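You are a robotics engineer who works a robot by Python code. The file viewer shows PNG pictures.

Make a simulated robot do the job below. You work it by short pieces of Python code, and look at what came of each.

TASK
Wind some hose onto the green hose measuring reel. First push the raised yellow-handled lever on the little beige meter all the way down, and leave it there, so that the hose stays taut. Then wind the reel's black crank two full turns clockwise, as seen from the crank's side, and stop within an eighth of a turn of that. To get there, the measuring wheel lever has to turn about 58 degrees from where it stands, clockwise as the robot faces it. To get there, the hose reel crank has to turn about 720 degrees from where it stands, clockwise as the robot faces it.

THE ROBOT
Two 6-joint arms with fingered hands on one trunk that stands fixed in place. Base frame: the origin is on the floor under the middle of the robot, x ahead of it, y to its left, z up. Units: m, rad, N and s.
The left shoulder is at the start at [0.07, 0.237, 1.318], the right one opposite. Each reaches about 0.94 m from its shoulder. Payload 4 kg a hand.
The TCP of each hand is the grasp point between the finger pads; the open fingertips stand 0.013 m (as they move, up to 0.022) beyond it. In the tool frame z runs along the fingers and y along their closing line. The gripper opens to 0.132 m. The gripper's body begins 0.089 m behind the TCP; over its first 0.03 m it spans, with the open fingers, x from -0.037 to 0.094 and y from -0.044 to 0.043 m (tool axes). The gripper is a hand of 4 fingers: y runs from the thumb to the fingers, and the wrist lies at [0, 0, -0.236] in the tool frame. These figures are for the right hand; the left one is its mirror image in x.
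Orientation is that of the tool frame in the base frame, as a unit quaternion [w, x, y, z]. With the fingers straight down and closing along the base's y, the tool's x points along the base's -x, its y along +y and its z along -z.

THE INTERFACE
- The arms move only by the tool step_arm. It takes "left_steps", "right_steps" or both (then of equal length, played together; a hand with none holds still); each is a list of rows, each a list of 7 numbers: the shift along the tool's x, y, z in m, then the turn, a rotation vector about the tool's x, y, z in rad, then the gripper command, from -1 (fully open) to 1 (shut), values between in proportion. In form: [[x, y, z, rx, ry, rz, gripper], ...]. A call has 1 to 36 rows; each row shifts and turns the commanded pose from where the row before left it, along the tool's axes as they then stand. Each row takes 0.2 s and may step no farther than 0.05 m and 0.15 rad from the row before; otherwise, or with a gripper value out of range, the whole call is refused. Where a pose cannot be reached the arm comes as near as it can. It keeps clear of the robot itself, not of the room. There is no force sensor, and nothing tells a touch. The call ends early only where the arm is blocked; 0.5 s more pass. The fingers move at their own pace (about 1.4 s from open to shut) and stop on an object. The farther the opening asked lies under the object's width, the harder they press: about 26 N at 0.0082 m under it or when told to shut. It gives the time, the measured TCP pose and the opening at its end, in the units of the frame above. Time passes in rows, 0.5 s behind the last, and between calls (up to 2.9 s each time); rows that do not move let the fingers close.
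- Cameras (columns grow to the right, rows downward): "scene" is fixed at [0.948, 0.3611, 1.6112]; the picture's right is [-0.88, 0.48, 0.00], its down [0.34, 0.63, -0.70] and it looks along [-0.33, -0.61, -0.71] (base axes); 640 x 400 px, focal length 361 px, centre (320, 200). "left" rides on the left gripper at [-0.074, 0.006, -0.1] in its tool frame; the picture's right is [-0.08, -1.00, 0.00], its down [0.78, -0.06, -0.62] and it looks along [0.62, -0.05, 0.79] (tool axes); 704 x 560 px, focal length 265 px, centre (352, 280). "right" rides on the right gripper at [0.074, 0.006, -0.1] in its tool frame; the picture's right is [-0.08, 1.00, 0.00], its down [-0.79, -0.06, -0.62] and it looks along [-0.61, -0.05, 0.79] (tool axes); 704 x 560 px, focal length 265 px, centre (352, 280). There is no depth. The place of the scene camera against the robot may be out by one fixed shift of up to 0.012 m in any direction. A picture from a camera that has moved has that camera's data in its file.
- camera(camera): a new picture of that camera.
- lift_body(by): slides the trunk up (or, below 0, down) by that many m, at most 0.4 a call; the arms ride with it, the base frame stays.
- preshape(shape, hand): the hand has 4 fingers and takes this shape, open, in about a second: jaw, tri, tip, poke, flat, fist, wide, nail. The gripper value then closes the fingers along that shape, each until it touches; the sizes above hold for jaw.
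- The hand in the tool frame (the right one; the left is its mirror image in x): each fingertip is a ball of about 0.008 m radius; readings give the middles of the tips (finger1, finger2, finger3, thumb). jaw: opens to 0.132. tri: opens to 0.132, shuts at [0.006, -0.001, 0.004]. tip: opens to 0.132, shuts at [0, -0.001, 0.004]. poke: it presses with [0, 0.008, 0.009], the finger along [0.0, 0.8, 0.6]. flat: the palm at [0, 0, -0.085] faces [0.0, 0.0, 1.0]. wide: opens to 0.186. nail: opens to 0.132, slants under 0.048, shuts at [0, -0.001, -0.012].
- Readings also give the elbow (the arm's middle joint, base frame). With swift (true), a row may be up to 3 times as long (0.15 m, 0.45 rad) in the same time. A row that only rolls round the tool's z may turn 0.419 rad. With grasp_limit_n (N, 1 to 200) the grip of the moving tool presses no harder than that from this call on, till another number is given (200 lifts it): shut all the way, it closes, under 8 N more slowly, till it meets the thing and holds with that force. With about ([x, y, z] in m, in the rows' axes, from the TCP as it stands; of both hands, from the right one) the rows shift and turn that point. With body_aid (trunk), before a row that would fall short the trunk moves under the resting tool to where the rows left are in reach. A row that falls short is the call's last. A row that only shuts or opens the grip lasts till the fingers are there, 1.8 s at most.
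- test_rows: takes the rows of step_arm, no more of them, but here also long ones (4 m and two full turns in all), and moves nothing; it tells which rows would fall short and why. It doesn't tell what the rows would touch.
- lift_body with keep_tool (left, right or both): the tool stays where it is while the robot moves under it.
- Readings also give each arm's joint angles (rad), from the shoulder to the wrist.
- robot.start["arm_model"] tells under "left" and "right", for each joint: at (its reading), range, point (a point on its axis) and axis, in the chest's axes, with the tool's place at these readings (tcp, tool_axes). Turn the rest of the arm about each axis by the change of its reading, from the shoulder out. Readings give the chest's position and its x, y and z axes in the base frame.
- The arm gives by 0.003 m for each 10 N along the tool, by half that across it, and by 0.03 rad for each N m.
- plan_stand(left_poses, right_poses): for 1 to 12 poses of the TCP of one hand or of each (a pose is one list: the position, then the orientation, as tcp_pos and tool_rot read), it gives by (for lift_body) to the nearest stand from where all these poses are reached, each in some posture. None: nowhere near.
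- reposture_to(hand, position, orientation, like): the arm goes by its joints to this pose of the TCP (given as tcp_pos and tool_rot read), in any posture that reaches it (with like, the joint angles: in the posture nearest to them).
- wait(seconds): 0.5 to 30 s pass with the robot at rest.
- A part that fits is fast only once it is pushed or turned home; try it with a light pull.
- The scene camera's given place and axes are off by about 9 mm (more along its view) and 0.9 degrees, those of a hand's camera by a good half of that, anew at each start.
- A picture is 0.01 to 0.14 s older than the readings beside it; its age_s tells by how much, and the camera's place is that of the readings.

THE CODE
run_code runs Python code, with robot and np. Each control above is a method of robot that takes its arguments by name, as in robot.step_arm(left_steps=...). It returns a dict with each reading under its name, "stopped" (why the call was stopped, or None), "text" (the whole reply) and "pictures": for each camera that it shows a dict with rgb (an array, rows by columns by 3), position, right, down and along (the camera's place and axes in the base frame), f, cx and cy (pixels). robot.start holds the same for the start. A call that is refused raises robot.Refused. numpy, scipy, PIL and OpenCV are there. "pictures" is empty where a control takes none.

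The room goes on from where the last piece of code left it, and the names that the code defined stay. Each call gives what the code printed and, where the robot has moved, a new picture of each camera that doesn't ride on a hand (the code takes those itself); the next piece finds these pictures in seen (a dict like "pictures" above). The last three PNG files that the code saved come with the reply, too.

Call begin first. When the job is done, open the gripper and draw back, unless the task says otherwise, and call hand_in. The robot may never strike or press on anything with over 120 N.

Request:
begin()

```text
The code runs in /workdir/runs/start0.
time: 0.0
left_tcp_pos: [0.6991, 0.2371, 0.9638]
left_tool_rot: [-0.001, 0.0, 1.0, 0.001]
left_width: 0.1318
left_shape: jaw
left_fingertips: [[-0.0236, 0.0744, 0.0051], [0.0002, 0.0743, 0.0044], [0.023, 0.0737, 0.0045], [0.0003, -0.0757, 0.0042]]
left_joint angles: [0.883, 0.0, 0.0, 1.035, 0.0, -1.916, 1.571]
left_elbow: [0.3653, 0.2355, 1.1136]
right_tcp_pos: [0.4105, -0.4538, 1.2214]
right_tool_rot: [-0.001, -0.001, 1.0, 0.0]
right_width: 0.1321
right_shape: jaw
right_fingertips: [[0.0231, 0.0738, 0.0053], [0.0006, 0.0742, 0.005], [-0.0231, 0.0741, 0.0048], [-0.0004, -0.0746, 0.0039]]
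right_joint angles: [0.113, 2.009, 0.0, 2.016, -1.126, 1.491, 1.972]
right_elbow: [0.0827, -0.5612, 1.4694]
trunk travel left (down, up): [-0.8, 0.14]
chest position: [0.0015, -0.0002, 1.3182]
chest axes: [[1.0, 0.0, -0.0003], [0.0, 1.0, 0.0001], [0.0003, -0.0001, 1.0]]
at 0 s; pictures: scene
```

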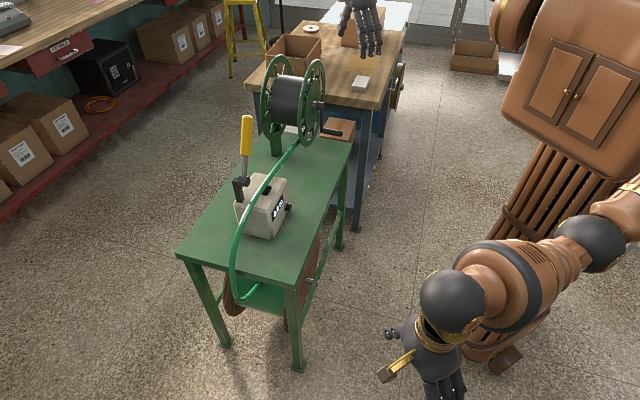

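```python
from PIL import Image
import json
print(robot.start.keys())
print(robot.start['arm_model'])
def save(p,name,scale=1):
    im=Image.fromarray(np.array(p['rgb']).astype(np.uint8))
    if scale!=1: im=im.resize((int(im.width*scale),int(im.height*scale)),Image.LANCZOS)
    im.save(name)
pics={}
for c in ['scene','left','right']:
    r=robot.camera(camera=c)
    p=r['pictures'][c]; pics[c]=p
    print(c,{k:v for k,v in p.items() if k!='rgb'})
    save(p,c+'.png',2 if c=='scene' else 1.5)
```

```text
dict_keys(['stopped', 'text', 'time', 'left_tcp_pos', 'left_tool_rot', 'left_width', 'left_shape', 'left_fingertips', 'left_joint angles', 'left_elbow', 'right_tcp_pos', 'right_tool_rot', 'right_width', 'right_shape', 'right_fingertips', 'right_joint angles', 'right_elbow', 'trunk travel left (down, up)', 'chest position', 'chest axes', 'pictures', 'arm_model'])
{'left': {'at': [0.88279, 0.00017, 0.0, 1.03428, 0.00017, -1.9169, 1.57097], 'range': [[-1.15192, 2.96706], [-0.40143, 2.56563], [0.0, 0.0], [0.03491, 2.51327], [-2.86234, 2.86234], [-2.00713, 2.00713], [-3.00197, 3.00197]], 'point': [[0.0696, 0.1639, 0.0003], [0.0696, 0.2368, 0.0003], [0.1526, 0.2368, -0.068], [0.3663, 0.2368, -0.2031], [0.4798, 0.2369, -0.1954], [0.6983, 0.2369, -0.1165], [0.6983, 0.2369, -0.1715]], 'axis': [[0.0, -1.0, 0.0001], [0.6348, 0.0, 0.7727], [0.0, 0.0, 0.0], [0.0001, -1.0, 0.0], [-0.9406, -0.0001, -0.3396], [0.0001, -1.0, 0.0001], [-0.0003, 0.0001, 1.0]], 'slides': [False, False, False, False, False, False, False], 'tcp': [0.6983, 0.2368, -0.3529], 'tool_axes': [[-1.0, -0.0002, -0.0003], [-0.0002, 1.0, -0.0001], [0.0003, -0.0001, -1.0]]}, 'right': {'at': [0.1131, 2.0087, 0.0, 2.01603, -1.12644, 1.49103, 1.97275], 'range': [[-1.15192, 2.96706], [-0.40143, 2.56563], [0.0, 0.0], [0.03491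, 2.51327], [-2.86234, 2.86234], [-2.00713, 2.00713], [-3.00197, 3.00197]], 'point': [[0.0696, -0.1637, 0.0003], [0.0696, -0.2366, 0.0003], [0.0644, -0.334, 0.0456], [0.0834, -0.5612, 0.1548], [0.1957, -0.5441, 0.1596], [0.4089, -0.4536, 0.1412], [0.4089, -0.4536, 0.0862]], 'axis': [[0.0, -1.0, 0.0001], [-0.9936, 0.0, -0.1132], [0.0, 0.0, 0.0], [-0.1025, 0.424, 0.8998], [0.9174, 0.39, -0.0793], [-0.3912, 0.9203, -0.0004], [0.0005, -0.0003, -1.0]], 'slides': [False, False, False, False, False, False, False], 'tcp': [0.409, -0.4536, -0.0952], 'tool_axes': [[-1.0, 0.0, -0.0005], [0.0, 1.0, -0.0003], [0.0005, -0.0003, -1.0]]}}
scene {'position': array([0.948 , 0.3611, 1.6112]), 'right': array([-0.8783,  0.478 ,  0.    ]), 'down': array([ 0.3416,  0.6277, -0.6995]), 'along': array([-0.3344, -0.6144, -0.7147]), 'f': 361.3, 'cx': 320.0, 'cy': 200.0, 'age_s': 0.095}
left {'position': array([0.7702, 0.241 , 1.063 ]), 'right': array([ 0.0768, -0.9971,  0.0012]), 'down': array([-0.7844, -0.0597,  0.6172]), 'along': array([-0.6154, -0.0484, -0.7867]), 'f': 264.6, 'cx': 352.0, 'cy': 280.0, 'age_s': 0.05}
right {'position': array([ 0.3357, -0.4486,  1.3219]), 'right': array([ 0.0765,  0.9971, -0.0012]), 'down': array([ 0.7844, -0.0596,  0.6174]), 'along': array([ 0.6155, -0.0482, -0.7866]), 'f': 264.6, 'cx': 352.0, 'cy': 280.0, 'age_s': 0.041}
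at 0 s; pictures: scene.png, left.png, right.png
```

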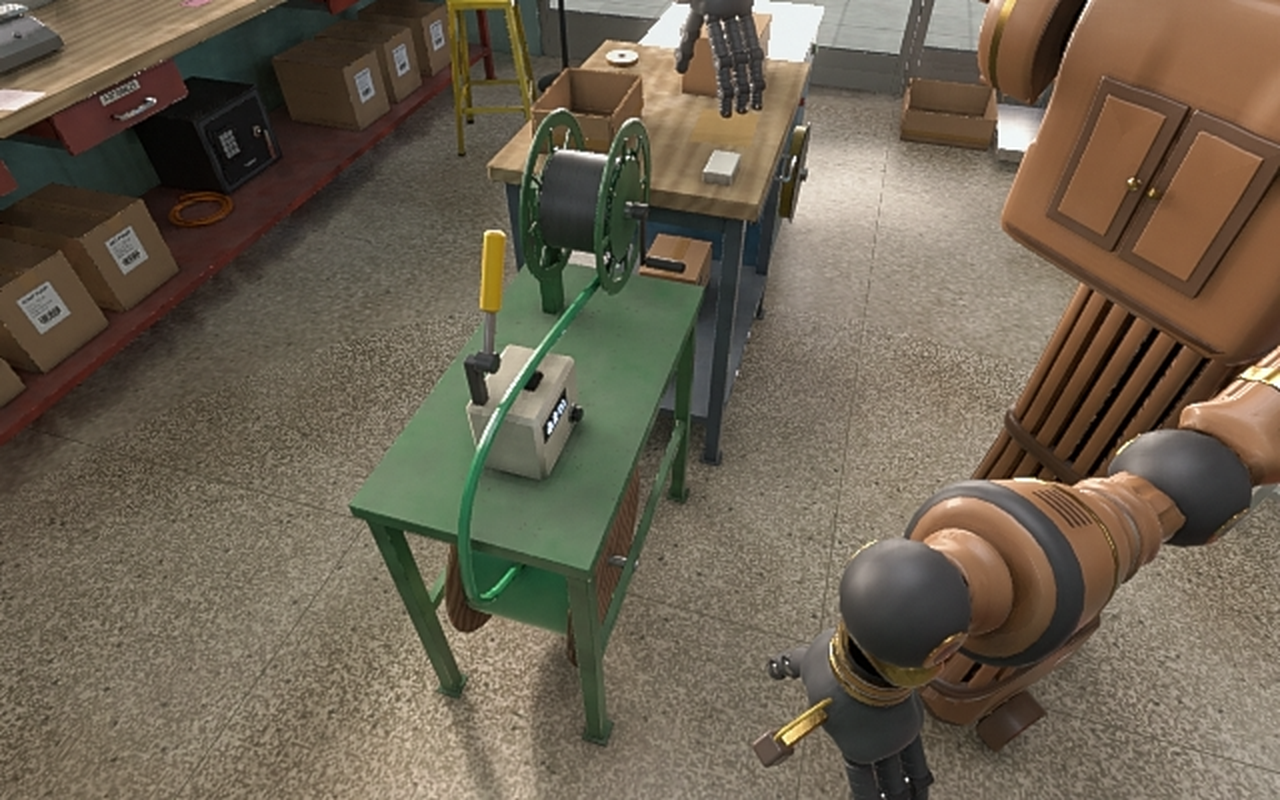

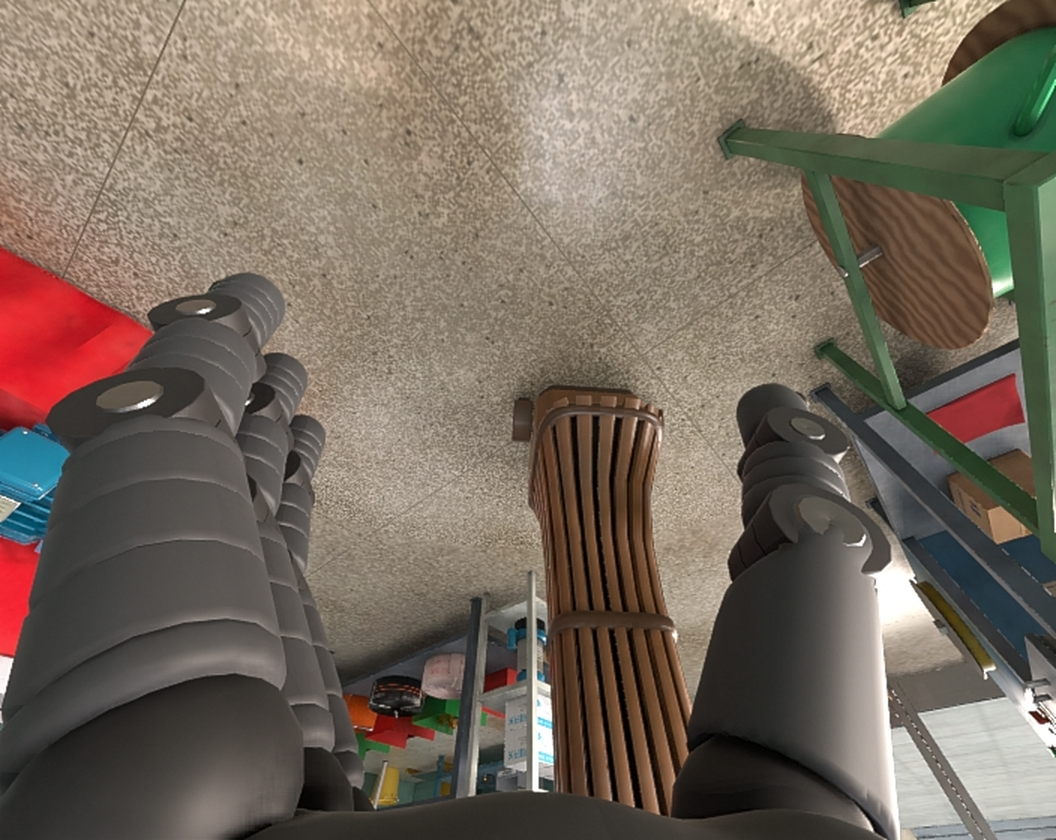

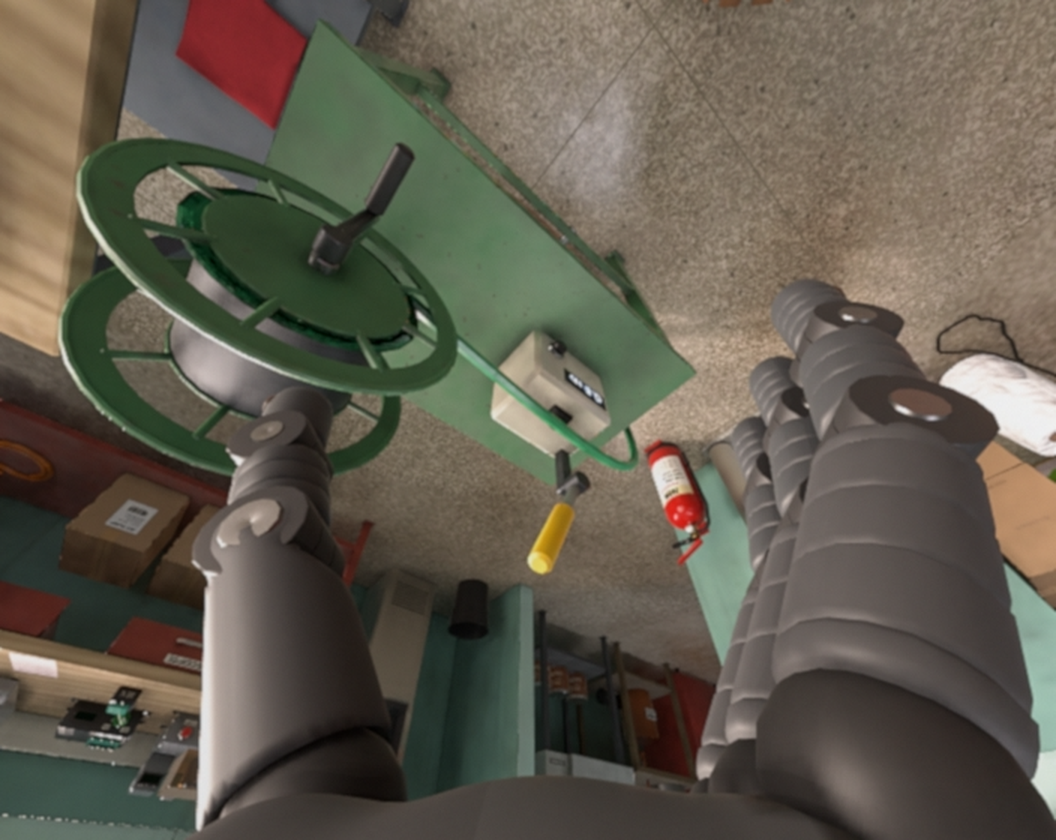

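```python
from scipy.spatial.transform import Rotation as Rot
from PIL import ImageDraw
np.set_printoptions(precision=4,suppress=True,linewidth=160)
def crop(p,box,name,s=5,marks=None,grid=20):
    im=Image.fromarray(np.array(p['rgb']).astype(np.uint8)).crop(box)
    im=im.resize((im.width*s,im.height*s),Image.BICUBIC)
    d=ImageDraw.Draw(im)
    if grid:
        for x in range((box[0]//grid+1)*grid,box[2],grid):
            X=(x-box[0]+0.5)*s; d.line([X,0,X,8],fill='yellow'); d.text((X+2,8),str(x),fill='yellow')
        for y in range((box[1]//grid+1)*grid,box[3],grid):
            Y=(y-box[1]+0.5)*s; d.line([0,Y,8,Y],fill='yellow'); d.text((10,Y-4),str(y),fill='yellow')
    if marks is not None:
        for m in marks:
            X=(m[0]-box[0]+0.5)*s;Y=(m[1]-box[1]+0.5)*s
            d.ellipse([X-2,Y-2,X+2,Y+2],outline='red')
    im.save(name)
def ray(p,u,v):
    d=np.array(p['along'])+np.array(p['right'])*(u-p['cx'])/p['f']+np.array(p['down'])*(v-p['cy'])/p['f']
    return np.array(p['position']),d/np.linalg.norm(d)
def proj(p,X):
    d=np.array(X)-np.array(p['position']); z=d@np.array(p['along'])
    return np.array([p['cx']+p['f']*(d@np.array(p['right']))/z,p['cy']+p['f']*(d@np.array(p['down']))/z])
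def tri(obs):
    A=np.zeros((3,3));b=np.zeros(3)
    for p,u,v in obs:
        o,d=ray(p,u,v);M=np.eye(3)-np.outer(d,d);A+=M;b+=M@o
    X=np.linalg.solve(A,b)
    return X,[np.round(proj(p,X)-np.array([u,v]),1) for p,u,v in obs]
S0=pics['scene'];R0=pics['right']
crop(S0,(200,40,380,260),'a.png',5)
crop(R0,(30,70,330,330),'b.png',4)
crop(R0,(300,190,480,400),'c.png',5)
```

```text
at 0 s; pictures: a.png, b.png, c.png
```

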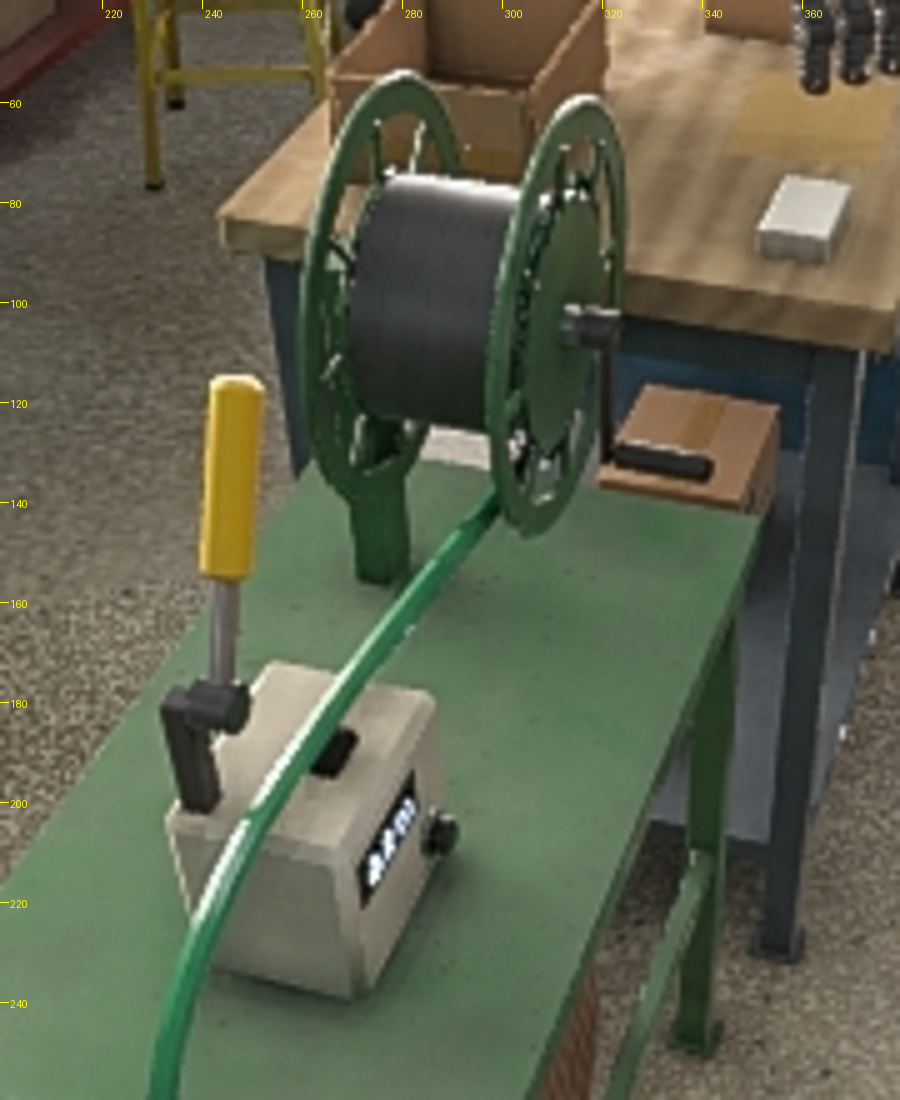

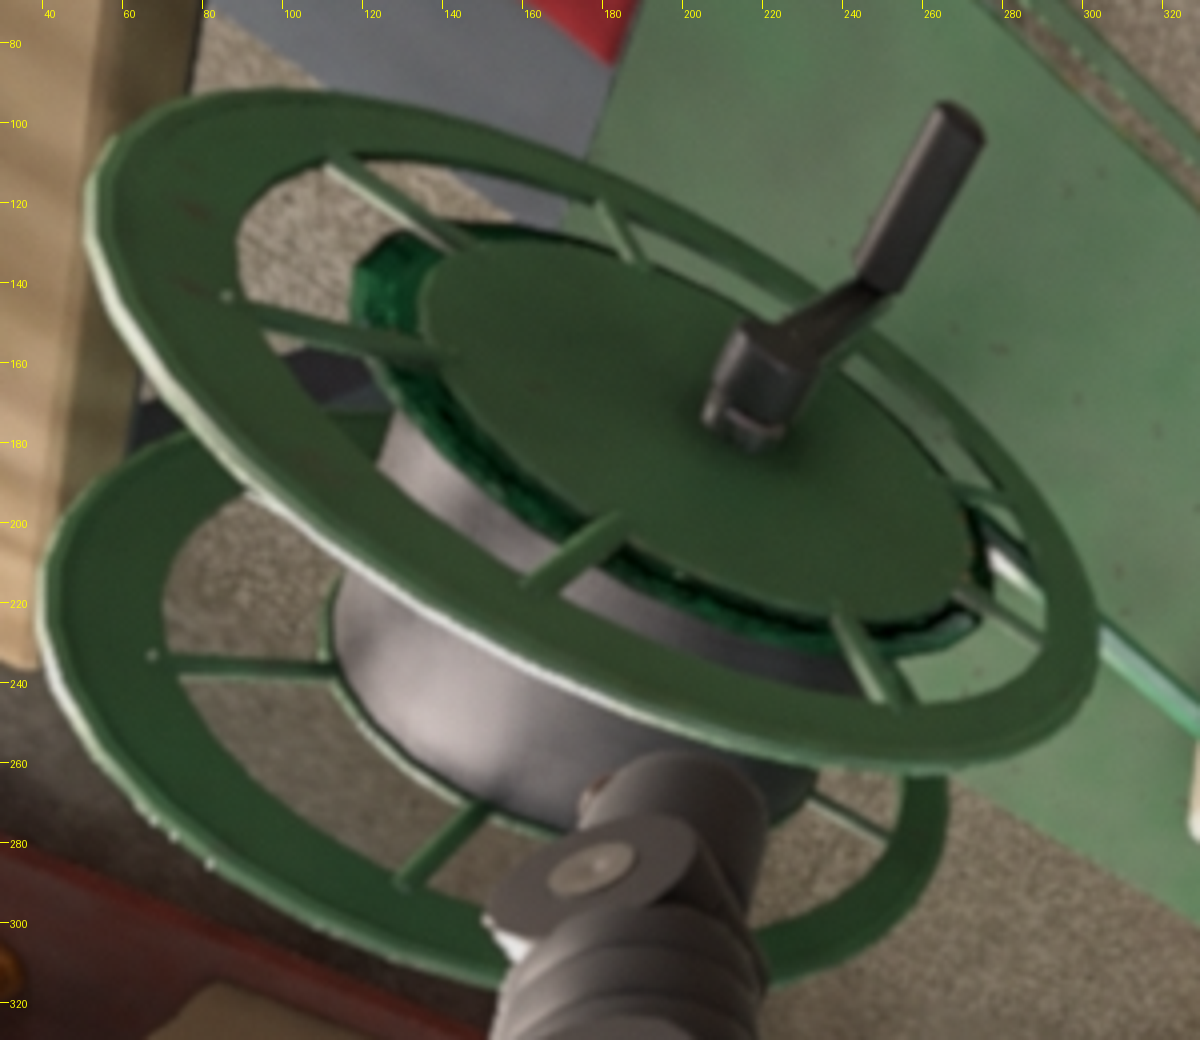

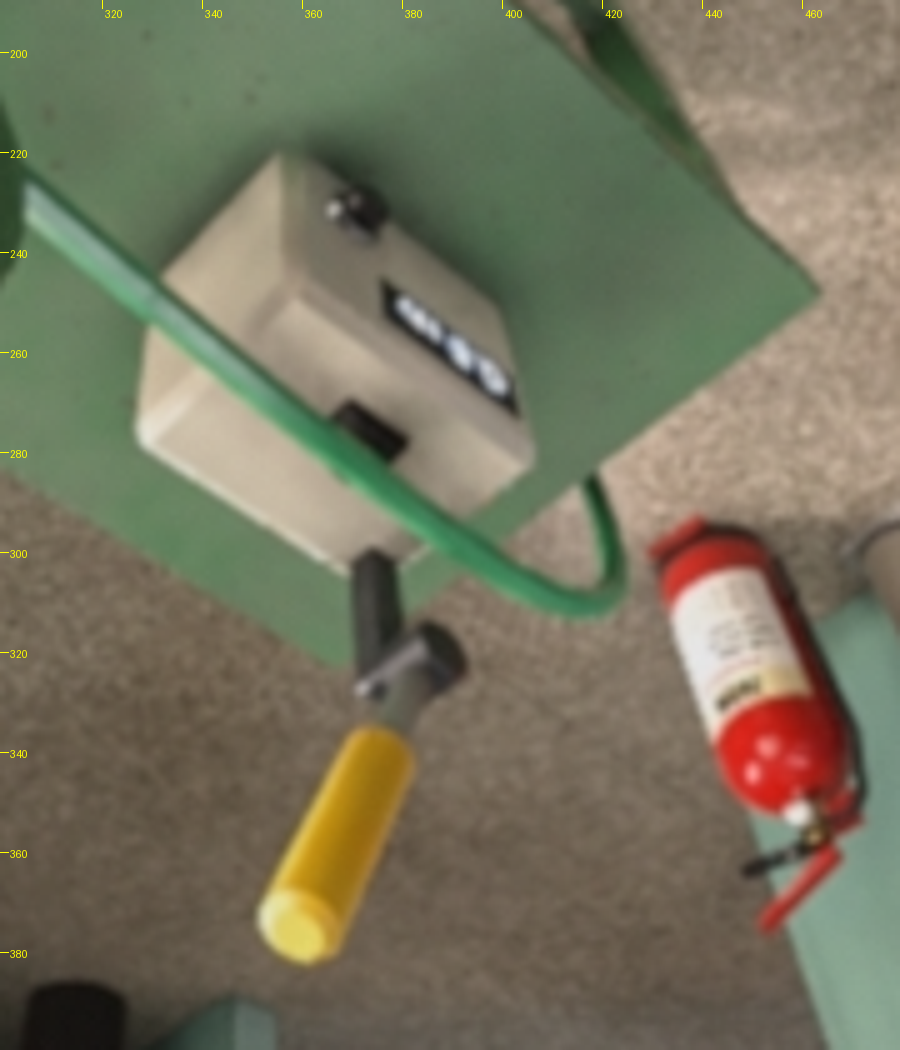

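```python
pts={
'lev_tip':((246.8,115.5),(358.5,376.5)),
'lev_yellow_base':((244.3,154),(376,339)),
'lev_pivot':((243.7,181),(384,323)),
'tab_near_left':((294.5,286),(463.5,247.5)),
'tab_near_right':((351.5,143.5),(213.5,13.5)),
'tab_far_left':((175.5,254.5),(368,323)),
'hub_end':((322.5,105),(223,155)),
'hub_base':((313,104),(214,176)),
'handle_end':((341.5,133),(269.5,99.5)),
'handle_base':((323,130.5),(249,138)),
'knob':((288,206.5),(371,231)),
'wheel':((266,190),(373,276)),
}
P={}
for k,(a,b) in pts.items():
    X,e=tri([(S0,*a),(R0,*b)]);P[k]=X;print(k,X,e)
```

```text
lev_tip [ 0.7208 -0.4671  1.081 ] [array([-0.4, -0.5]), array([ 0.5, -0.9])]
lev_yellow_base [ 0.7531 -0.4342  0.9835] [array([0.4, 0.3]), array([-0.4,  0.6])]
lev_pivot [ 0.7779 -0.41    0.9156] [array([-0.7, -0.5]), array([ 0.7, -1. ])]
tab_near_left [ 0.746  -0.1662  0.6796] [array([-0., -0.]), array([ 0., -0.])]
tab_near_right [ 0.2336 -0.6795  0.6756] [array([-1.1, -0.2]), array([ 1. , -3.2])]
tab_far_left [ 1.0268 -0.4448  0.6847] [array([-0.7, -0.5]), array([ 0.4, -0.6])]
hub_end [ 0.4061 -0.6239  0.9412] [array([-1. , -0.6]), array([ 1.7, -2.6])]
hub_base [ 0.4316 -0.6466  0.9409] [array([-1. , -0.7]), array([ 1.8, -2.5])]
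handle_end [ 0.3549 -0.5733  0.8365] [array([-1.2, -0.4]), array([ 1.5, -3.1])]
handle_base [ 0.4046 -0.6218  0.8348] [array([-1. , -0.4]), array([ 1.3, -2.2])]
knob [ 0.646  -0.4241  0.7295] [array([-0.8, -0.3]), array([ 0.7, -1. ])]
wheel [ 0.7102 -0.4284  0.8317] [array([-0.3, -0.2]), array([ 0.3, -0.4])]
at 0 s; pictures: none, as the robot has not moved
```

```python
s2=np.sqrt(.5)
T=np.array([[s2,s2,0],[-s2,s2,0],[0,0,1]])  # columns a,b,z
def W(a,b=None,z=None):
    return T@np.array(a if b is None else [a,b,z],float)
def L(X): return T.T@np.array(X,float)
for k in P: print(k,L(P[k]))
X,e=tri([(S0,243.5,83),(R0,38,236)]);print('bench corner',L(X),e)
def onz(p,u,v,z):
    o,d=ray(p,u,v);return o+d*(z-o[2])/d[2]
for uv in [(243.5,83),(379,102),(405,33),(304,20)]:
    print(uv,L(onz(S0,*uv,X[2])))
def q2R(q): return Rot.from_quat([q[1],q[2],q[3],q[0]]).as_matrix()
def R2q(R):
    q=Rot.from_matrix(R).as_quat();return [float(q[3]),float(q[0]),float(q[1]),float(q[2])]
AM=robot.start['arm_model']['right']
def fk(q,chest=np.array([0.0015,-0.0002,1.3182])):
    M=np.eye(4);pts=[]
    for i in range(7):
        ax=np.array(AM['axis'][i]);pt=np.array(AM['point'][i])
        pts.append((M@np.r_[pt,1])[:3]+chest)
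        if np.linalg.norm(ax)<.5: continue
        R=Rot.from_rotvec(ax/np.linalg.norm(ax)*(q[i]-AM['at'][i])).as_matrix()
        A=np.eye(4);A[:3,:3]=R;A[:3,3]=pt-R@pt;M=M@A
    return (M@np.r_[AM['tcp'],1])[:3]+chest, M[:3,:3]@np.array(AM['tool_axes']).T, np.array(pts)
from scipy.optimize import least_squares
rng_=np.array(AM['range']);idx=[0,1,3,4,5,6]
def ik(p,R,q0,chest=np.array([0.0015,-0.0002,1.3182])):
    def f(x):
        q=np.zeros(7);q[idx]=x
        pp,RR,_=fk(q,chest)
        return np.r_[pp-p,0.3*Rot.from_matrix(RR@R.T).as_rotvec()]
    x0=np.clip(np.array(q0)[idx],rng_[idx,0]+1e-3,rng_[idx,1]-1e-3)
    s=least_squares(f,x0,bounds=(rng_[idx,0],rng_[idx,1]))
    q=np.zeros(7);q[idx]=s.x
    return q,np.linalg.norm(s.fun)
def allik(p,R,chest=np.array([0.0015,-0.0002,1.3182]),n=25):
    out=[];rs=np.random.RandomState(0)
    for i in range(n):
        q,e=ik(p,R,rs.uniform(rng_[:,0],rng_[:,1]+1e-9),chest)
        if e<1e-4 and not any(np.abs(q-o).max()<.05 for o in out): out.append(q)
    return out
def ori(pitch=0,roll=0,yaw=0):
    # z along +a, y up, x=+b ; roll about z (deg, + = clockwise seen by the robot); pitch down (deg); yaw left
    R0_=np.array([[0,0,1],[1,0,0],[0,1,0]],float)
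    return T@Rot.from_euler('z',yaw,degrees=True).as_matrix()@Rot.from_euler('y',pitch,degrees=True).as_matrix()@R0_@Rot.from_euler('z',roll,degrees=True).as_matrix()
for name,p,R in [('lev0',W(.84,.2,1.04),ori(0,-64)),('lev0p',W(.84,.2,1.04),ori(20,-64)),('lev1',W(.84,.12,.93),ori(0,-6)),('crank',W(.69,-.154,.836),ori(0,0)),('cranktop',W(.69,-.154,1.046),ori(0,0))]:
    for q in allik(p,R):
        print(name,q,'elbow',L(fk(q)[2][3]))
```

```text
lev_tip [0.84   0.1794 1.081 ]
lev_yellow_base [0.8396 0.2254 0.9835]
lev_pivot [0.8399 0.2601 0.9156]
tab_near_left [0.6451 0.41   0.6796]
tab_near_right [ 0.6456 -0.3153  0.6756]
tab_far_left [1.0405 0.4115 0.6847]
hub_end [ 0.7283 -0.154   0.9412]
hub_base [ 0.7624 -0.152   0.9409]
handle_end [ 0.6563 -0.1544  0.8365]
handle_base [ 0.7257 -0.1536  0.8348]
knob [0.7567 0.1569 0.7295]
wheel [0.8051 0.1993 0.8317]
bench corner [ 1.1535 -0.3872  0.848 ] [array([-0.8, -1.4]), array([ 3.5, -2.2])]
(243.5, 83) [ 1.1444 -0.3765  0.848 ]
(379, 102) [ 0.5549 -0.3871  0.848 ]
(405, 33) [ 0.5434 -1.1302  0.848 ]
(304, 20) [ 1.1262 -1.158   0.848 ]
lev0 [ 0.3662  0.1106  0.      1.4196 -1.247  -0.7923  0.1479] elbow [ 0.3565 -0.0342  0.9971]
lev0 [ 0.3664  0.1105  0.      1.4189  1.8942  0.792  -2.9932] elbow [ 0.3565 -0.0342  0.9971]
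lev0p [ 0.4476  0.1466  0.      1.5344 -0.7055 -1.0754 -0.2952] elbow [ 0.3832 -0.0257  1.0124]
lev0p [0.4478 0.1463 0.     1.5339 2.4359 1.075  2.8465] elbow [ 0.3832 -0.0256  1.0124]
lev1 [ 0.2072  0.2197  0.      1.292  -1.4287 -0.7277  1.5638] elbow [ 0.3455 -0.0998  0.9826]
lev1 [ 0.2074  0.2196  0.      1.2912  1.7125  0.7275 -1.5772] elbow [ 0.3455 -0.0998  0.9826]
crank [-0.5525  0.5197  0.      1.5746  1.6102  0.9248 -0.8589] elbow [ 0.2469 -0.3396  1.0373]
crank [-0.5526  0.5197  0.      1.5753 -1.5312 -0.925   2.2822] elbow [ 0.2469 -0.3396  1.0373]
at 0 s; pictures: none, as the robot has not moved
```

```python
def scan(dz,pitch,yaw,roll=0,a=.68,verbose=False):
    ch=np.array([0.0015,-0.0002,1.3182+dz]);R=ori(pitch,roll,yaw)
    c=lambda t: W(a,-.154+.106*np.sin(t),.941-.106*np.cos(t))
    res=[]
    for q in allik(c(0),R,ch,10):
        Q=[];ok=True
        for t in np.linspace(0,2*np.pi,25):
            q,e=ik(c(t),R,q,ch)
            if e>1e-3: ok=False;break
            Q.append(q)
        if ok:
            Q=np.array(Q);m=np.minimum(Q.min(0)-rng_[:,0],rng_[:,1]-Q.max(0))[idx].min()
            el=np.array([L(fk(q,ch)[2][3]) for q in Q])
            res.append((round(m,2),round(np.abs(np.diff(Q,axis=0)).max(),2),Q.min(0).round(2),Q.max(0).round(2),el.min(0).round(2),el.max(0).round(2)))
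    return res
for dz in [0.12,0.06,0,-.1]:
    for pitch,yaw in [(0,0),(15,0),(30,0),(15,-15),(15,15)]:
        r=scan(dz,pitch,yaw)
        print(dz,pitch,yaw,len(r))
        for x in r: print('    ',*x)
```

```text
0.12 0 0 2
     0.29 0.12 [-0.86  0.25  0.    0.99  1.14  0.85 -1.2 ] [-0.26  0.85  0.    1.92  1.93  1.16 -0.38] [ 0.22 -0.42  1.1 ] [ 0.3  -0.23  1.26]
     0.24 0.12 [-0.86  0.25  0.    0.99 -2.   -1.16  1.94] [-0.26  0.85  0.    1.92 -1.22 -0.85  2.76] [ 0.22 -0.42  1.1 ] [ 0.3  -0.23  1.26]
0.12 15 0 1
     0.06 0.19 [-1.09  0.32  0.    1.32 -1.51 -1.3   1.61] [-0.38  1.28  0.    2.09 -0.74 -0.7   2.41] [ 0.23 -0.43  1.11] [ 0.41 -0.27  1.36]
0.12 30 0 0
0.12 15 -15 1
     0.32 0.14 [-0.84  0.22  0.    1.31 -1.32 -1.37  1.52] [-0.26  0.97  0.    2.08 -0.68 -0.91  2.16] [ 0.23 -0.42  1.09] [ 0.34 -0.21  1.28]
0.12 15 15 0
0.06 0 0 2
     0.06 0.17 [-1.09  0.31  0.    1.33  1.37  0.86 -1.34] [-0.39  1.25  0.    2.1   2.18  1.49 -0.6 ] [ 0.22 -0.43  1.05] [ 0.4  -0.27  1.3 ]
     0.06 0.17 [-1.09  0.31  0.    1.33 -1.77 -1.49  1.8 ] [-0.39  1.25  0.    2.1  -0.96 -0.86  2.54] [ 0.22 -0.43  1.05] [ 0.4  -0.27  1.3 ]
0.06 15 0 0
0.06 30 0 0
0.06 15 -15 0
0.06 15 15 0
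0 0 0 0
0 15 0 0
0 30 0 0
0 15 -15 0
0 15 15 0
-0.1 0 0 0
-0.1 15 0 0
-0.1 30 0 0
-0.1 15 -15 0
-0.1 15 15 0
at 0 s; pictures: none, as the robot has not moved
```

```python
qs=np.array(robot.start['right_joint angles'])
pv=W(.68,.20,1.18);Rv=ori(20,-45)
sol=allik(pv,Rv)
for q in sol:
    print('sol',q)
    for t in np.linspace(0,1,9):
        p,R,pts_=fk(qs+(q-qs)*t);print('   ',L(p),'wrist',L(pts_[5]),'elbow',L(pts_[3]))
```

```text
sol [ 0.3947 -0.2596  0.      2.1032 -0.9426 -1.3477 -0.4328]
    [ 0.6111 -0.0306  1.223 ] wrist [ 0.6111 -0.0307  1.4594] elbow [ 0.457  -0.3369  1.4731]
    [0.609  0.0851 1.2065] wrist [ 0.6249 -0.0399  1.4065] elbow [ 0.4842 -0.3515  1.3777]
    [0.6088 0.1787 1.2493] wrist [ 0.6283 -0.0328  1.3531] elbow [ 0.4967 -0.3408  1.2789]
    [0.6251 0.2252 1.3206] wrist [ 0.6212 -0.0106  1.3046] elbow [ 0.4935 -0.3057  1.185 ]
    [0.6611 0.223  1.3798] wrist [0.6038 0.024  1.2658] elbow [ 0.4744 -0.2494  1.1039]
    [0.7062 0.192  1.394 ] wrist [0.5771 0.0671 1.2404] elbow [ 0.4401 -0.1772  1.0422]
    [0.7393 0.1632 1.3522] wrist [0.5425 0.114  1.2307] elbow [ 0.3924 -0.0959  1.0047]
    [0.7363 0.1629 1.2694] wrist [0.502  0.1599 1.2377] elbow [ 0.3336 -0.0134  0.9941]
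    [0.68 0.2  1.18] wrist [0.4578 0.2    1.2608] elbow [0.2672 0.0625 1.0108]
sol [ 0.3948 -0.2599  0.      2.1026  2.1988  1.3473  2.709 ]
    [ 0.6111 -0.0306  1.223 ] wrist [ 0.6111 -0.0307  1.4594] elbow [ 0.457  -0.3369  1.4731]
    [0.5007 0.0405 1.2221] wrist [ 0.6249 -0.0399  1.4065] elbow [ 0.4842 -0.3515  1.3777]
    [0.4246 0.0746 1.2995] wrist [ 0.6283 -0.0328  1.353 ] elbow [ 0.4967 -0.3408  1.2788]
    [0.4139 0.0525 1.3992] wrist [ 0.6211 -0.0105  1.3045] elbow [ 0.4935 -0.3057  1.1849]
    [ 0.4712 -0.0062  1.4592] wrist [0.6037 0.0241 1.2658] elbow [ 0.4744 -0.2493  1.1038]
    [ 0.5697 -0.0546  1.4429] wrist [0.577  0.0671 1.2404] elbow [ 0.4401 -0.1771  1.0421]
    [ 0.664  -0.0444  1.3574] wrist [0.5424 0.114  1.2308] elbow [ 0.3923 -0.0958  1.0047]
    [0.7092 0.0467 1.249 ] wrist [0.502  0.1599 1.2378] elbow [ 0.3336 -0.0133  0.9941]
    [0.68 0.2  1.18] wrist [0.4579 0.2    1.2608] elbow [0.2672 0.0626 1.0108]
at 0 s; pictures: none, as the robot has not moved
```

```python
st={}
def upd(r,show=True):
    st['r']=r;st['p']=np.array(r['right_tcp_pos']);st['R']=q2R(r['right_tool_rot']);st['q']=np.array(r['right_joint angles'])
    if show:
        print('t',r['time'],'stopped',r['stopped'],'tcp',L(st['p']),'w',r['right_width'],'q',st['q'],'chest z',r['chest position'][2])
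        if 'cp' in st: print('   err',L(st['p']-st['cp']),'rot',L(Rot.from_matrix(st['R']@st['cR'].T).as_rotvec()))
def rep(p,R,like):
    r=robot.reposture_to(hand='right',position=[float(x) for x in p],orientation=R2q(R),like=[float(x) for x in like])
    st['cp']=np.array(p);st['cR']=R;upd(r);return r
def cam(c='right'):
    return robot.camera(camera=c)['pictures'][c]
r=rep(pv,Rv,sol[0]);print(r['text'])
R1=cam();save(R1,'r.png',1.5)
```

```text
Traceback (most recent call last):
  File "code7", line 13, in <module>
    r=rep(pv,Rv,sol[0]);print(r['text'])
  File "code7", line 9, in rep
    r=robot.reposture_to(hand='right',position=[float(x) for x in p],orientation=R2q(R),like=[float(x) for x in like])
Refused: it found no way there; nothing moved
at 0 s; pictures: scene
```

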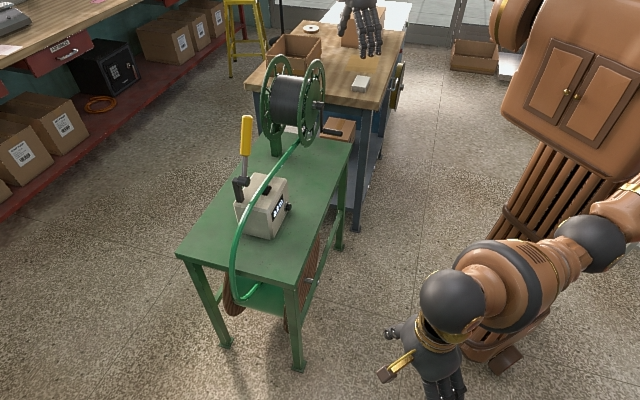

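```python
r=robot.lift_body(by=0.12);upd(r);print(r['text'])
ch=np.array(r['chest position'])
pv=W(.72,.18,1.17);Rv=ori(20,-45)
qs=st['q']
sol=allik(pv,Rv,ch)
for q in sol:
    print('sol',q)
    for t in np.linspace(0,1,9):
        p,R,pts_=fk(qs+(q-qs)*t,ch);print('   ',L(p),'wrist',L(pts_[5]),'elbow',L(pts_[3]))
print(robot.plan_stand(right_poses=[list(pv)+R2q(Rv)])['text'])
```

```text
t 2.0 stopped None tcp [ 0.6121 -0.0307  1.3419] w 0.1321 q [ 0.112  2.009  0.     2.016 -1.126  1.491  1.972] chest z 1.4374
time: 2.0
left_tcp_pos: [0.6983, 0.2356, 1.0817]
left_tool_rot: [-0.001, 0.0, 1.0, 0.001]
left_width: 0.1318
left_shape: jaw
left_fingertips: [[-0.0236, 0.0744, 0.0051], [0.0002, 0.0743, 0.0044], [0.023, 0.0737, 0.0045], [0.0003, -0.0757, 0.0042]]
left_joint angles: [0.883, 0.0, 0.0, 1.033, 0.0, -1.916, 1.571]
left_elbow: [0.3657, 0.2356, 1.2318]
right_tcp_pos: [0.4111, -0.4545, 1.3419]
right_tool_rot: [-0.001, -0.001, 1.0, 0.0]
right_width: 0.1321
right_shape: jaw
right_fingertips: [[0.0231, 0.0738, 0.0053], [0.0006, 0.0742, 0.005], [-0.0231, 0.0741, 0.0048], [-0.0004, -0.0746, 0.0039]]
right_joint angles: [0.112, 2.009, 0.0, 2.016, -1.126, 1.491, 1.972]
right_elbow: [0.0838, -0.561, 1.5907]
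trunk travel left (down, up): [-0.92, 0.02]
chest position: [0.001, -0.0007, 1.4374]
chest axes: [[1.0, 0.0, -0.0005], [0.0, 1.0, 0.0004], [0.0005, -0.0004, 1.0]]
sol [ 0.2055 -0.0468  0.      1.9326 -0.8391 -1.1729 -0.0984]
    [ 0.611  -0.0314  1.3419] wrist [ 0.6112 -0.0313  1.5783] elbow [ 0.4571 -0.3375  1.5923]
    [0.6143 0.0737 1.3196] wrist [ 0.6315 -0.0421  1.525 ] elbow [ 0.4832 -0.3509  1.5056]
    [0.6235 0.1601 1.344 ] wrist [ 0.6422 -0.0407  1.4673] elbow [ 0.4949 -0.3461  1.415 ]
    [0.6502 0.2086 1.3895] wrist [ 0.6425 -0.0269  1.4094] elbow [ 0.4912 -0.3234  1.3265]
    [0.6948 0.2165 1.4233] wrist [ 0.632  -0.0011  1.3554] elbow [ 0.4724 -0.2844  1.2458]
    [0.7447 0.1966 1.4186] wrist [0.611  0.0351 1.3093] elbow [ 0.4396 -0.2317  1.1784]
    [0.7789 0.171  1.3649] wrist [0.5805 0.0794 1.2747] elbow [ 0.3946 -0.1692  1.1287]
    [0.7755 0.1614 1.2728] wrist [0.5421 0.1288 1.2546] elbow [ 0.34   -0.1012  1.0998]
    [0.72 0.18 1.17] wrist [0.4978 0.18   1.2508] elbow [ 0.2792 -0.0326  1.0936]
by: 0.0
at 2 s; pictures: scene
```

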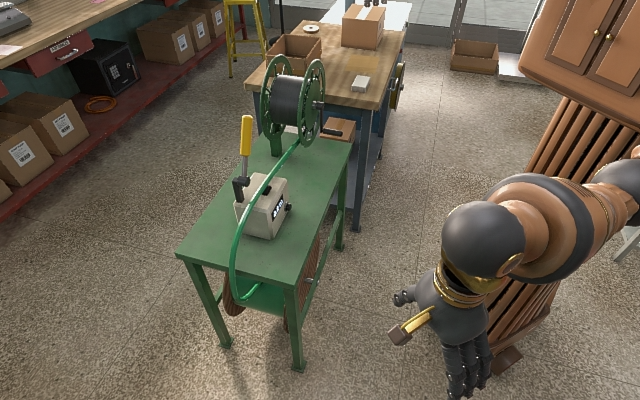

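```python
qe=sol[0]
qm=qs+(qe-qs)*0.62
pm,Rm,_=fk(qm,ch)
r=rep(pm,Rm,qm)
Ra=cam();save(Ra,'ra.png',1.5)
r=rep(pv,Rv,qe)
R1=cam();save(R1,'r.png',1.5)
```

```text
Traceback (most recent call last):
  File "code9", line 5, in <module>
    r=rep(pm,Rm,qm)
  File "code7", line 9, in rep
    r=robot.reposture_to(hand='right',position=[float(x) for x in p],orientation=R2q(R),like=[float(x) for x in like])
Refused: it found no way there; nothing moved
at 2 s; pictures: scene
```

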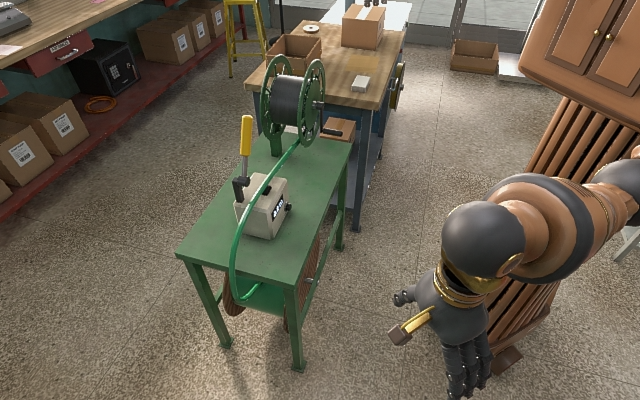

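```python
def rows_for(poses,g,p0=None,R0=None,ds=0.03,dr=0.12):
    p=st['cp'] if p0 is None else p0; R=st['cR'] if R0 is None else R0
    rows=[]
    for (pt,Rt) in poses:
        rv=Rot.from_matrix(R.T@Rt).as_rotvec()
        n=max(1,int(np.ceil(max(np.linalg.norm(pt-p)/ds,np.linalg.norm(rv)/dr)-1e-9)))
        dp=(pt-p)/n
        for i in range(n):
            rows.append([float(x) for x in np.r_[R.T@dp,rv/n,g]])
            p=p+dp;R=R@Rot.from_rotvec(rv/n).as_matrix()
    return rows
st['cp']=st['p'].copy();st['cR']=st['R'].copy()
rows=rows_for([(pv,Rv)],-1);print(len(rows))
print(robot.test_rows(right_steps=rows)['text'])
print(fk(st['q'],ch)[:2],st['R'])
```

```text
16
right hand would fall short: row 7, 8, 9, 10, 11, 12, 16 (row 7: joint 6 at its end (1 is at the shoulder); short by 0.009 m and 0.052 rad; another posture of the arm reaches the last pose; with body_aid the robot looks for a place from which the rows are in reach)
right fingertips at the last pose, as now bent (base frame): [[0.696, -0.345, 1.203], [0.688, -0.361, 1.218], [0.68, -0.376, 1.233], [0.588, -0.409, 1.119]]
(array([ 0.4099, -0.4542,  1.3419]), array([[-1.    , -0.0007, -0.0007],
       [-0.0007,  1.    , -0.0002],
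       [ 0.0007, -0.0002, -1.    ]])) [[-1.    -0.002 -0.002]
 [-0.002  1.    -0.   ]
 [ 0.002  0.    -1.   ]]
at 2 s; pictures: scene
```

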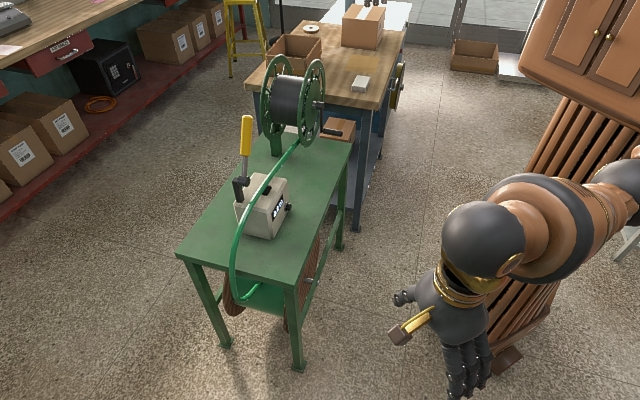

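```python
pv2=W(.72,.18,1.28)
q2,e=ik(pv2,Rv,qe,ch);print(q2,e)
try:
    r=rep(pv2,Rv,q2)
except robot.Refused as ex:
    print('like refused',ex)
    try:
        r=robot.reposture_to(hand='right',position=[float(x) for x in pv2],orientation=R2q(Rv))
        st['cp']=pv2;st['cR']=Rv;upd(r)
    except robot.Refused as ex: print('refused',ex)
R1=cam();save(R1,'r.png',1.5)
```

```text
[ 0.3915 -0.0549  0.      2.0538 -0.7846 -1.389  -0.3265] 1.750903362061305e-08
like refused it found no way there; nothing moved
refused it found no way there; nothing moved
at 2 s; pictures: scene, r.png
```

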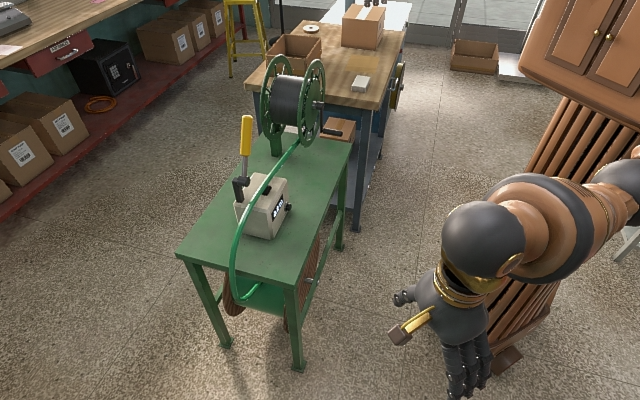

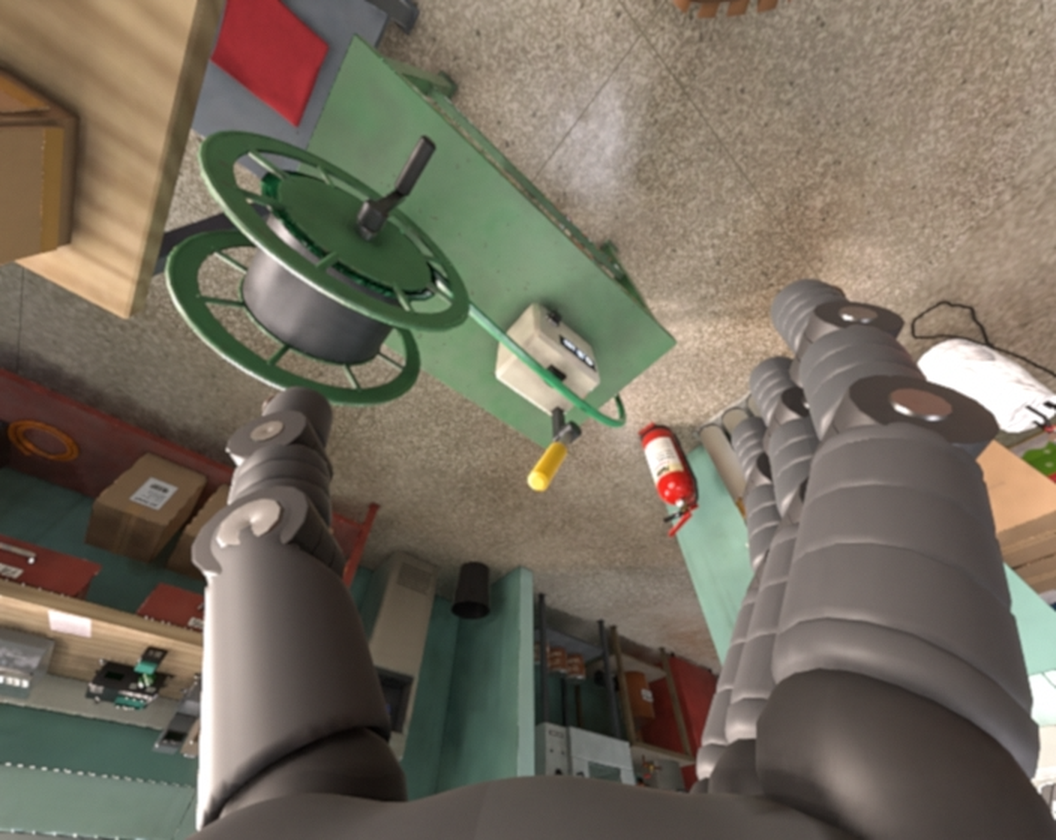

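```python
qs=st['q'];qe=sol[0]
poses=[fk(qs+(qe-qs)*t,ch)[:2] for t in np.linspace(0,1,34)[1:]]
rows=rows_for(poses,-1,ds=.045,dr=.145);print(len(rows))
print(robot.test_rows(right_steps=rows[:36])['text'])
```

```text
33
every row is in reach
right fingertips at the last pose, as now bent (base frame): [[0.696, -0.345, 1.203], [0.688, -0.36, 1.218], [0.68, -0.376, 1.233], [0.588, -0.409, 1.119]]
at 2 s; pictures: scene
```

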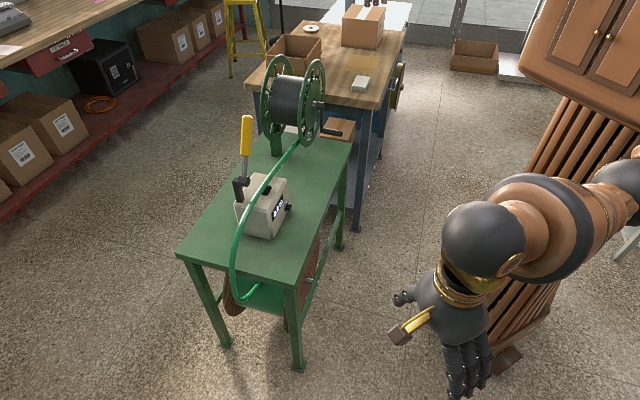

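```python
Rb=R1
def play(rows,**kw):
    for i in range(0,len(rows),36):
        chunk=rows[i:i+36]
        r=robot.step_arm(right_steps=chunk,**kw)
        for row in chunk:
            st['cp']=st['cp']+st['cR']@np.array(row[:3]);st['cR']=st['cR']@Rot.from_rotvec(row[3:6]).as_matrix()
        upd(r)
        if r['stopped']: print(r['text']);break
    return r
r=play(rows)
R1=cam();save(R1,'r.png',1.5)
```

```text
t 9.8 stopped None tcp [0.7191 0.1796 1.1707] w 0.1321 q [ 0.204 -0.047  0.     1.93  -0.843 -1.168 -0.091] chest z 1.4393
   err [-0.0009 -0.0004  0.0007] rot [ 0.0033 -0.0011 -0.0012]
at 10 s; pictures: scene, r.png
```

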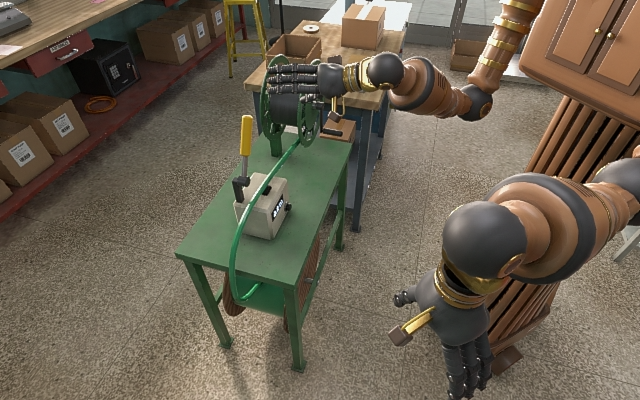

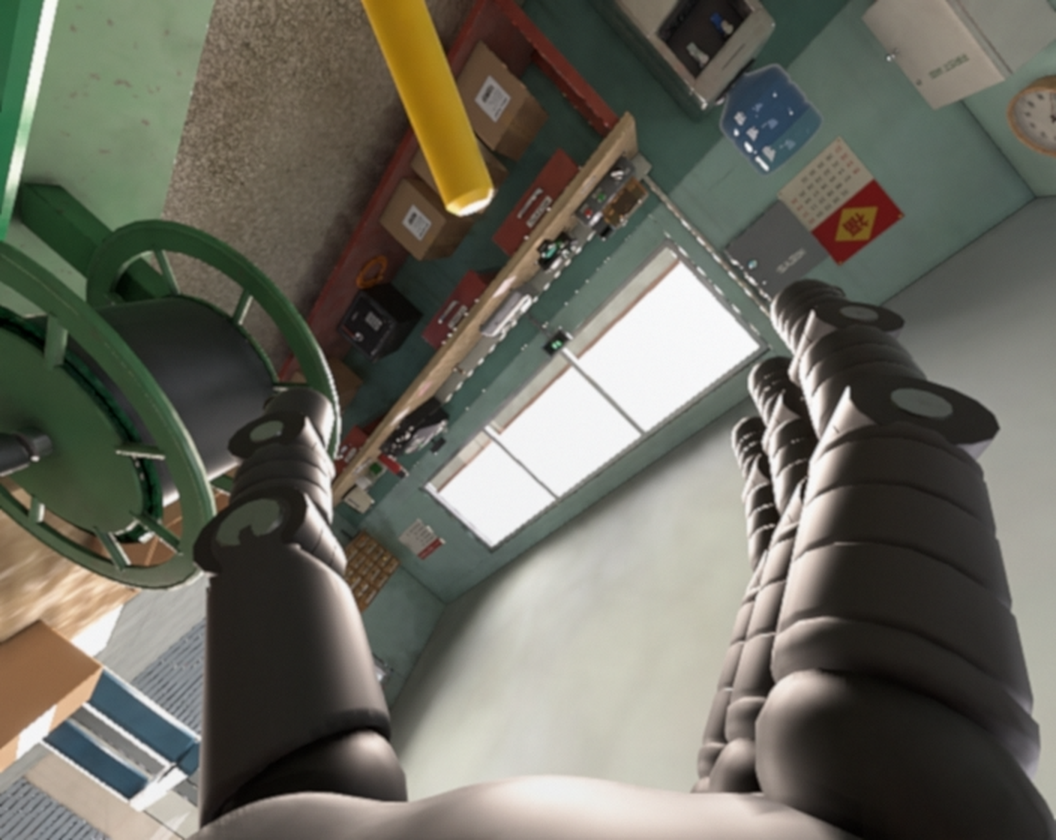

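```python
def go(poses,g,ds=0.03,dr=0.12,test=True,**kw):
    rows=rows_for(poses,g,ds=ds,dr=dr)
    if test:
        t=robot.test_rows(right_steps=rows[:36])['text']
        if not t.startswith('every row'):
            print('NOT RUN',t);return None
    return play(rows,**kw)
r=go([(W(.72,.22,1.03),ori(20,-10))],-1)
R2=cam();save(R2,'r.png',1.5)
```

```text
t 11.5 stopped None tcp [0.7194 0.2203 1.0296] w 0.1321 q [ 0.18  -0.106  0.     1.529 -1.112 -0.918  0.923] chest z 1.4393
   err [-0.0006  0.0003 -0.0004] rot [ 0.0023 -0.0026 -0.0059]
at 11 s; pictures: scene, r.png
```

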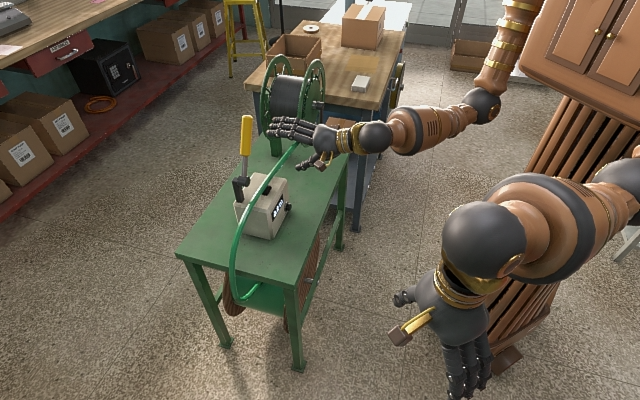

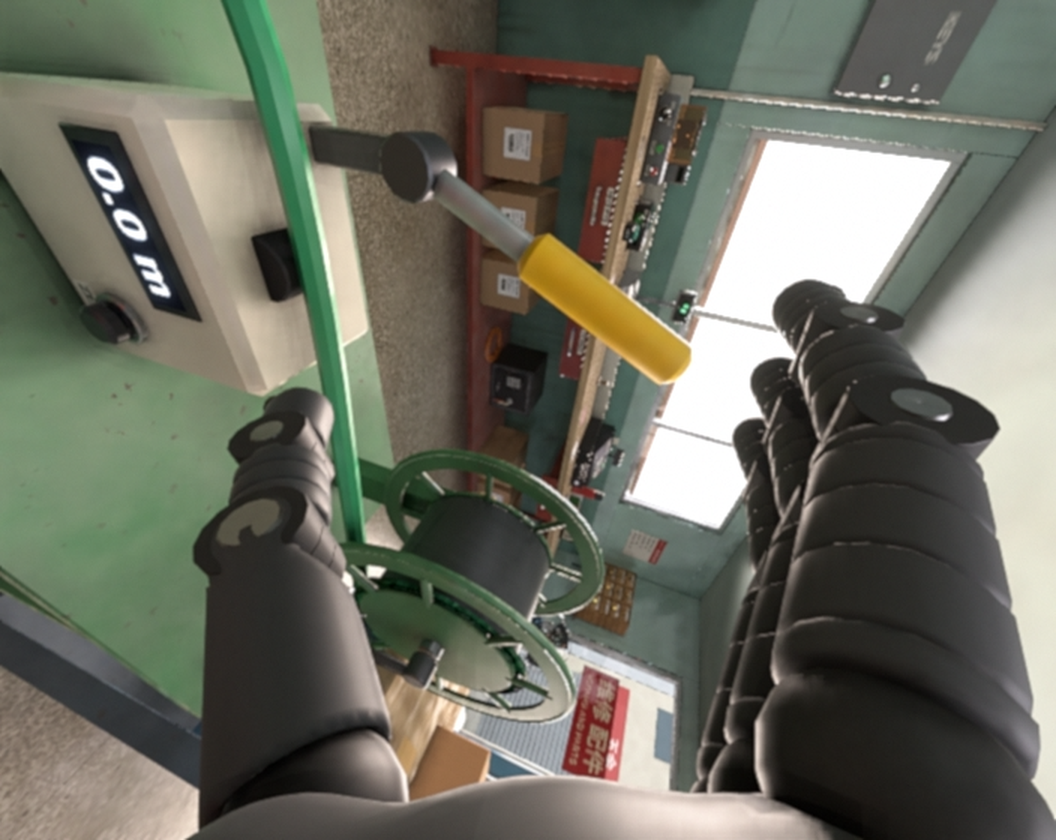

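```python
r=go([(W(.74,.20,1.06),ori(20,-62))],-1)
R3=cam();save(R3,'r.png',1.5)
crop(R2,(230,60,490,280),'a.png',4)
crop(Rb,(320,240,420,340),'b.png',8,grid=10)
```

```text
t 13.5 stopped None tcp [0.7389 0.1999 1.0613] w 0.1321 q [ 0.185 -0.031  0.     1.62  -0.967 -0.967 -0.094] chest z 1.4393
   err [-0.0011 -0.0001  0.0013] rot [ 0.0045  0.0033 -0.001 ]
at 13 s; pictures: scene, r.png, a.png, b.png
```

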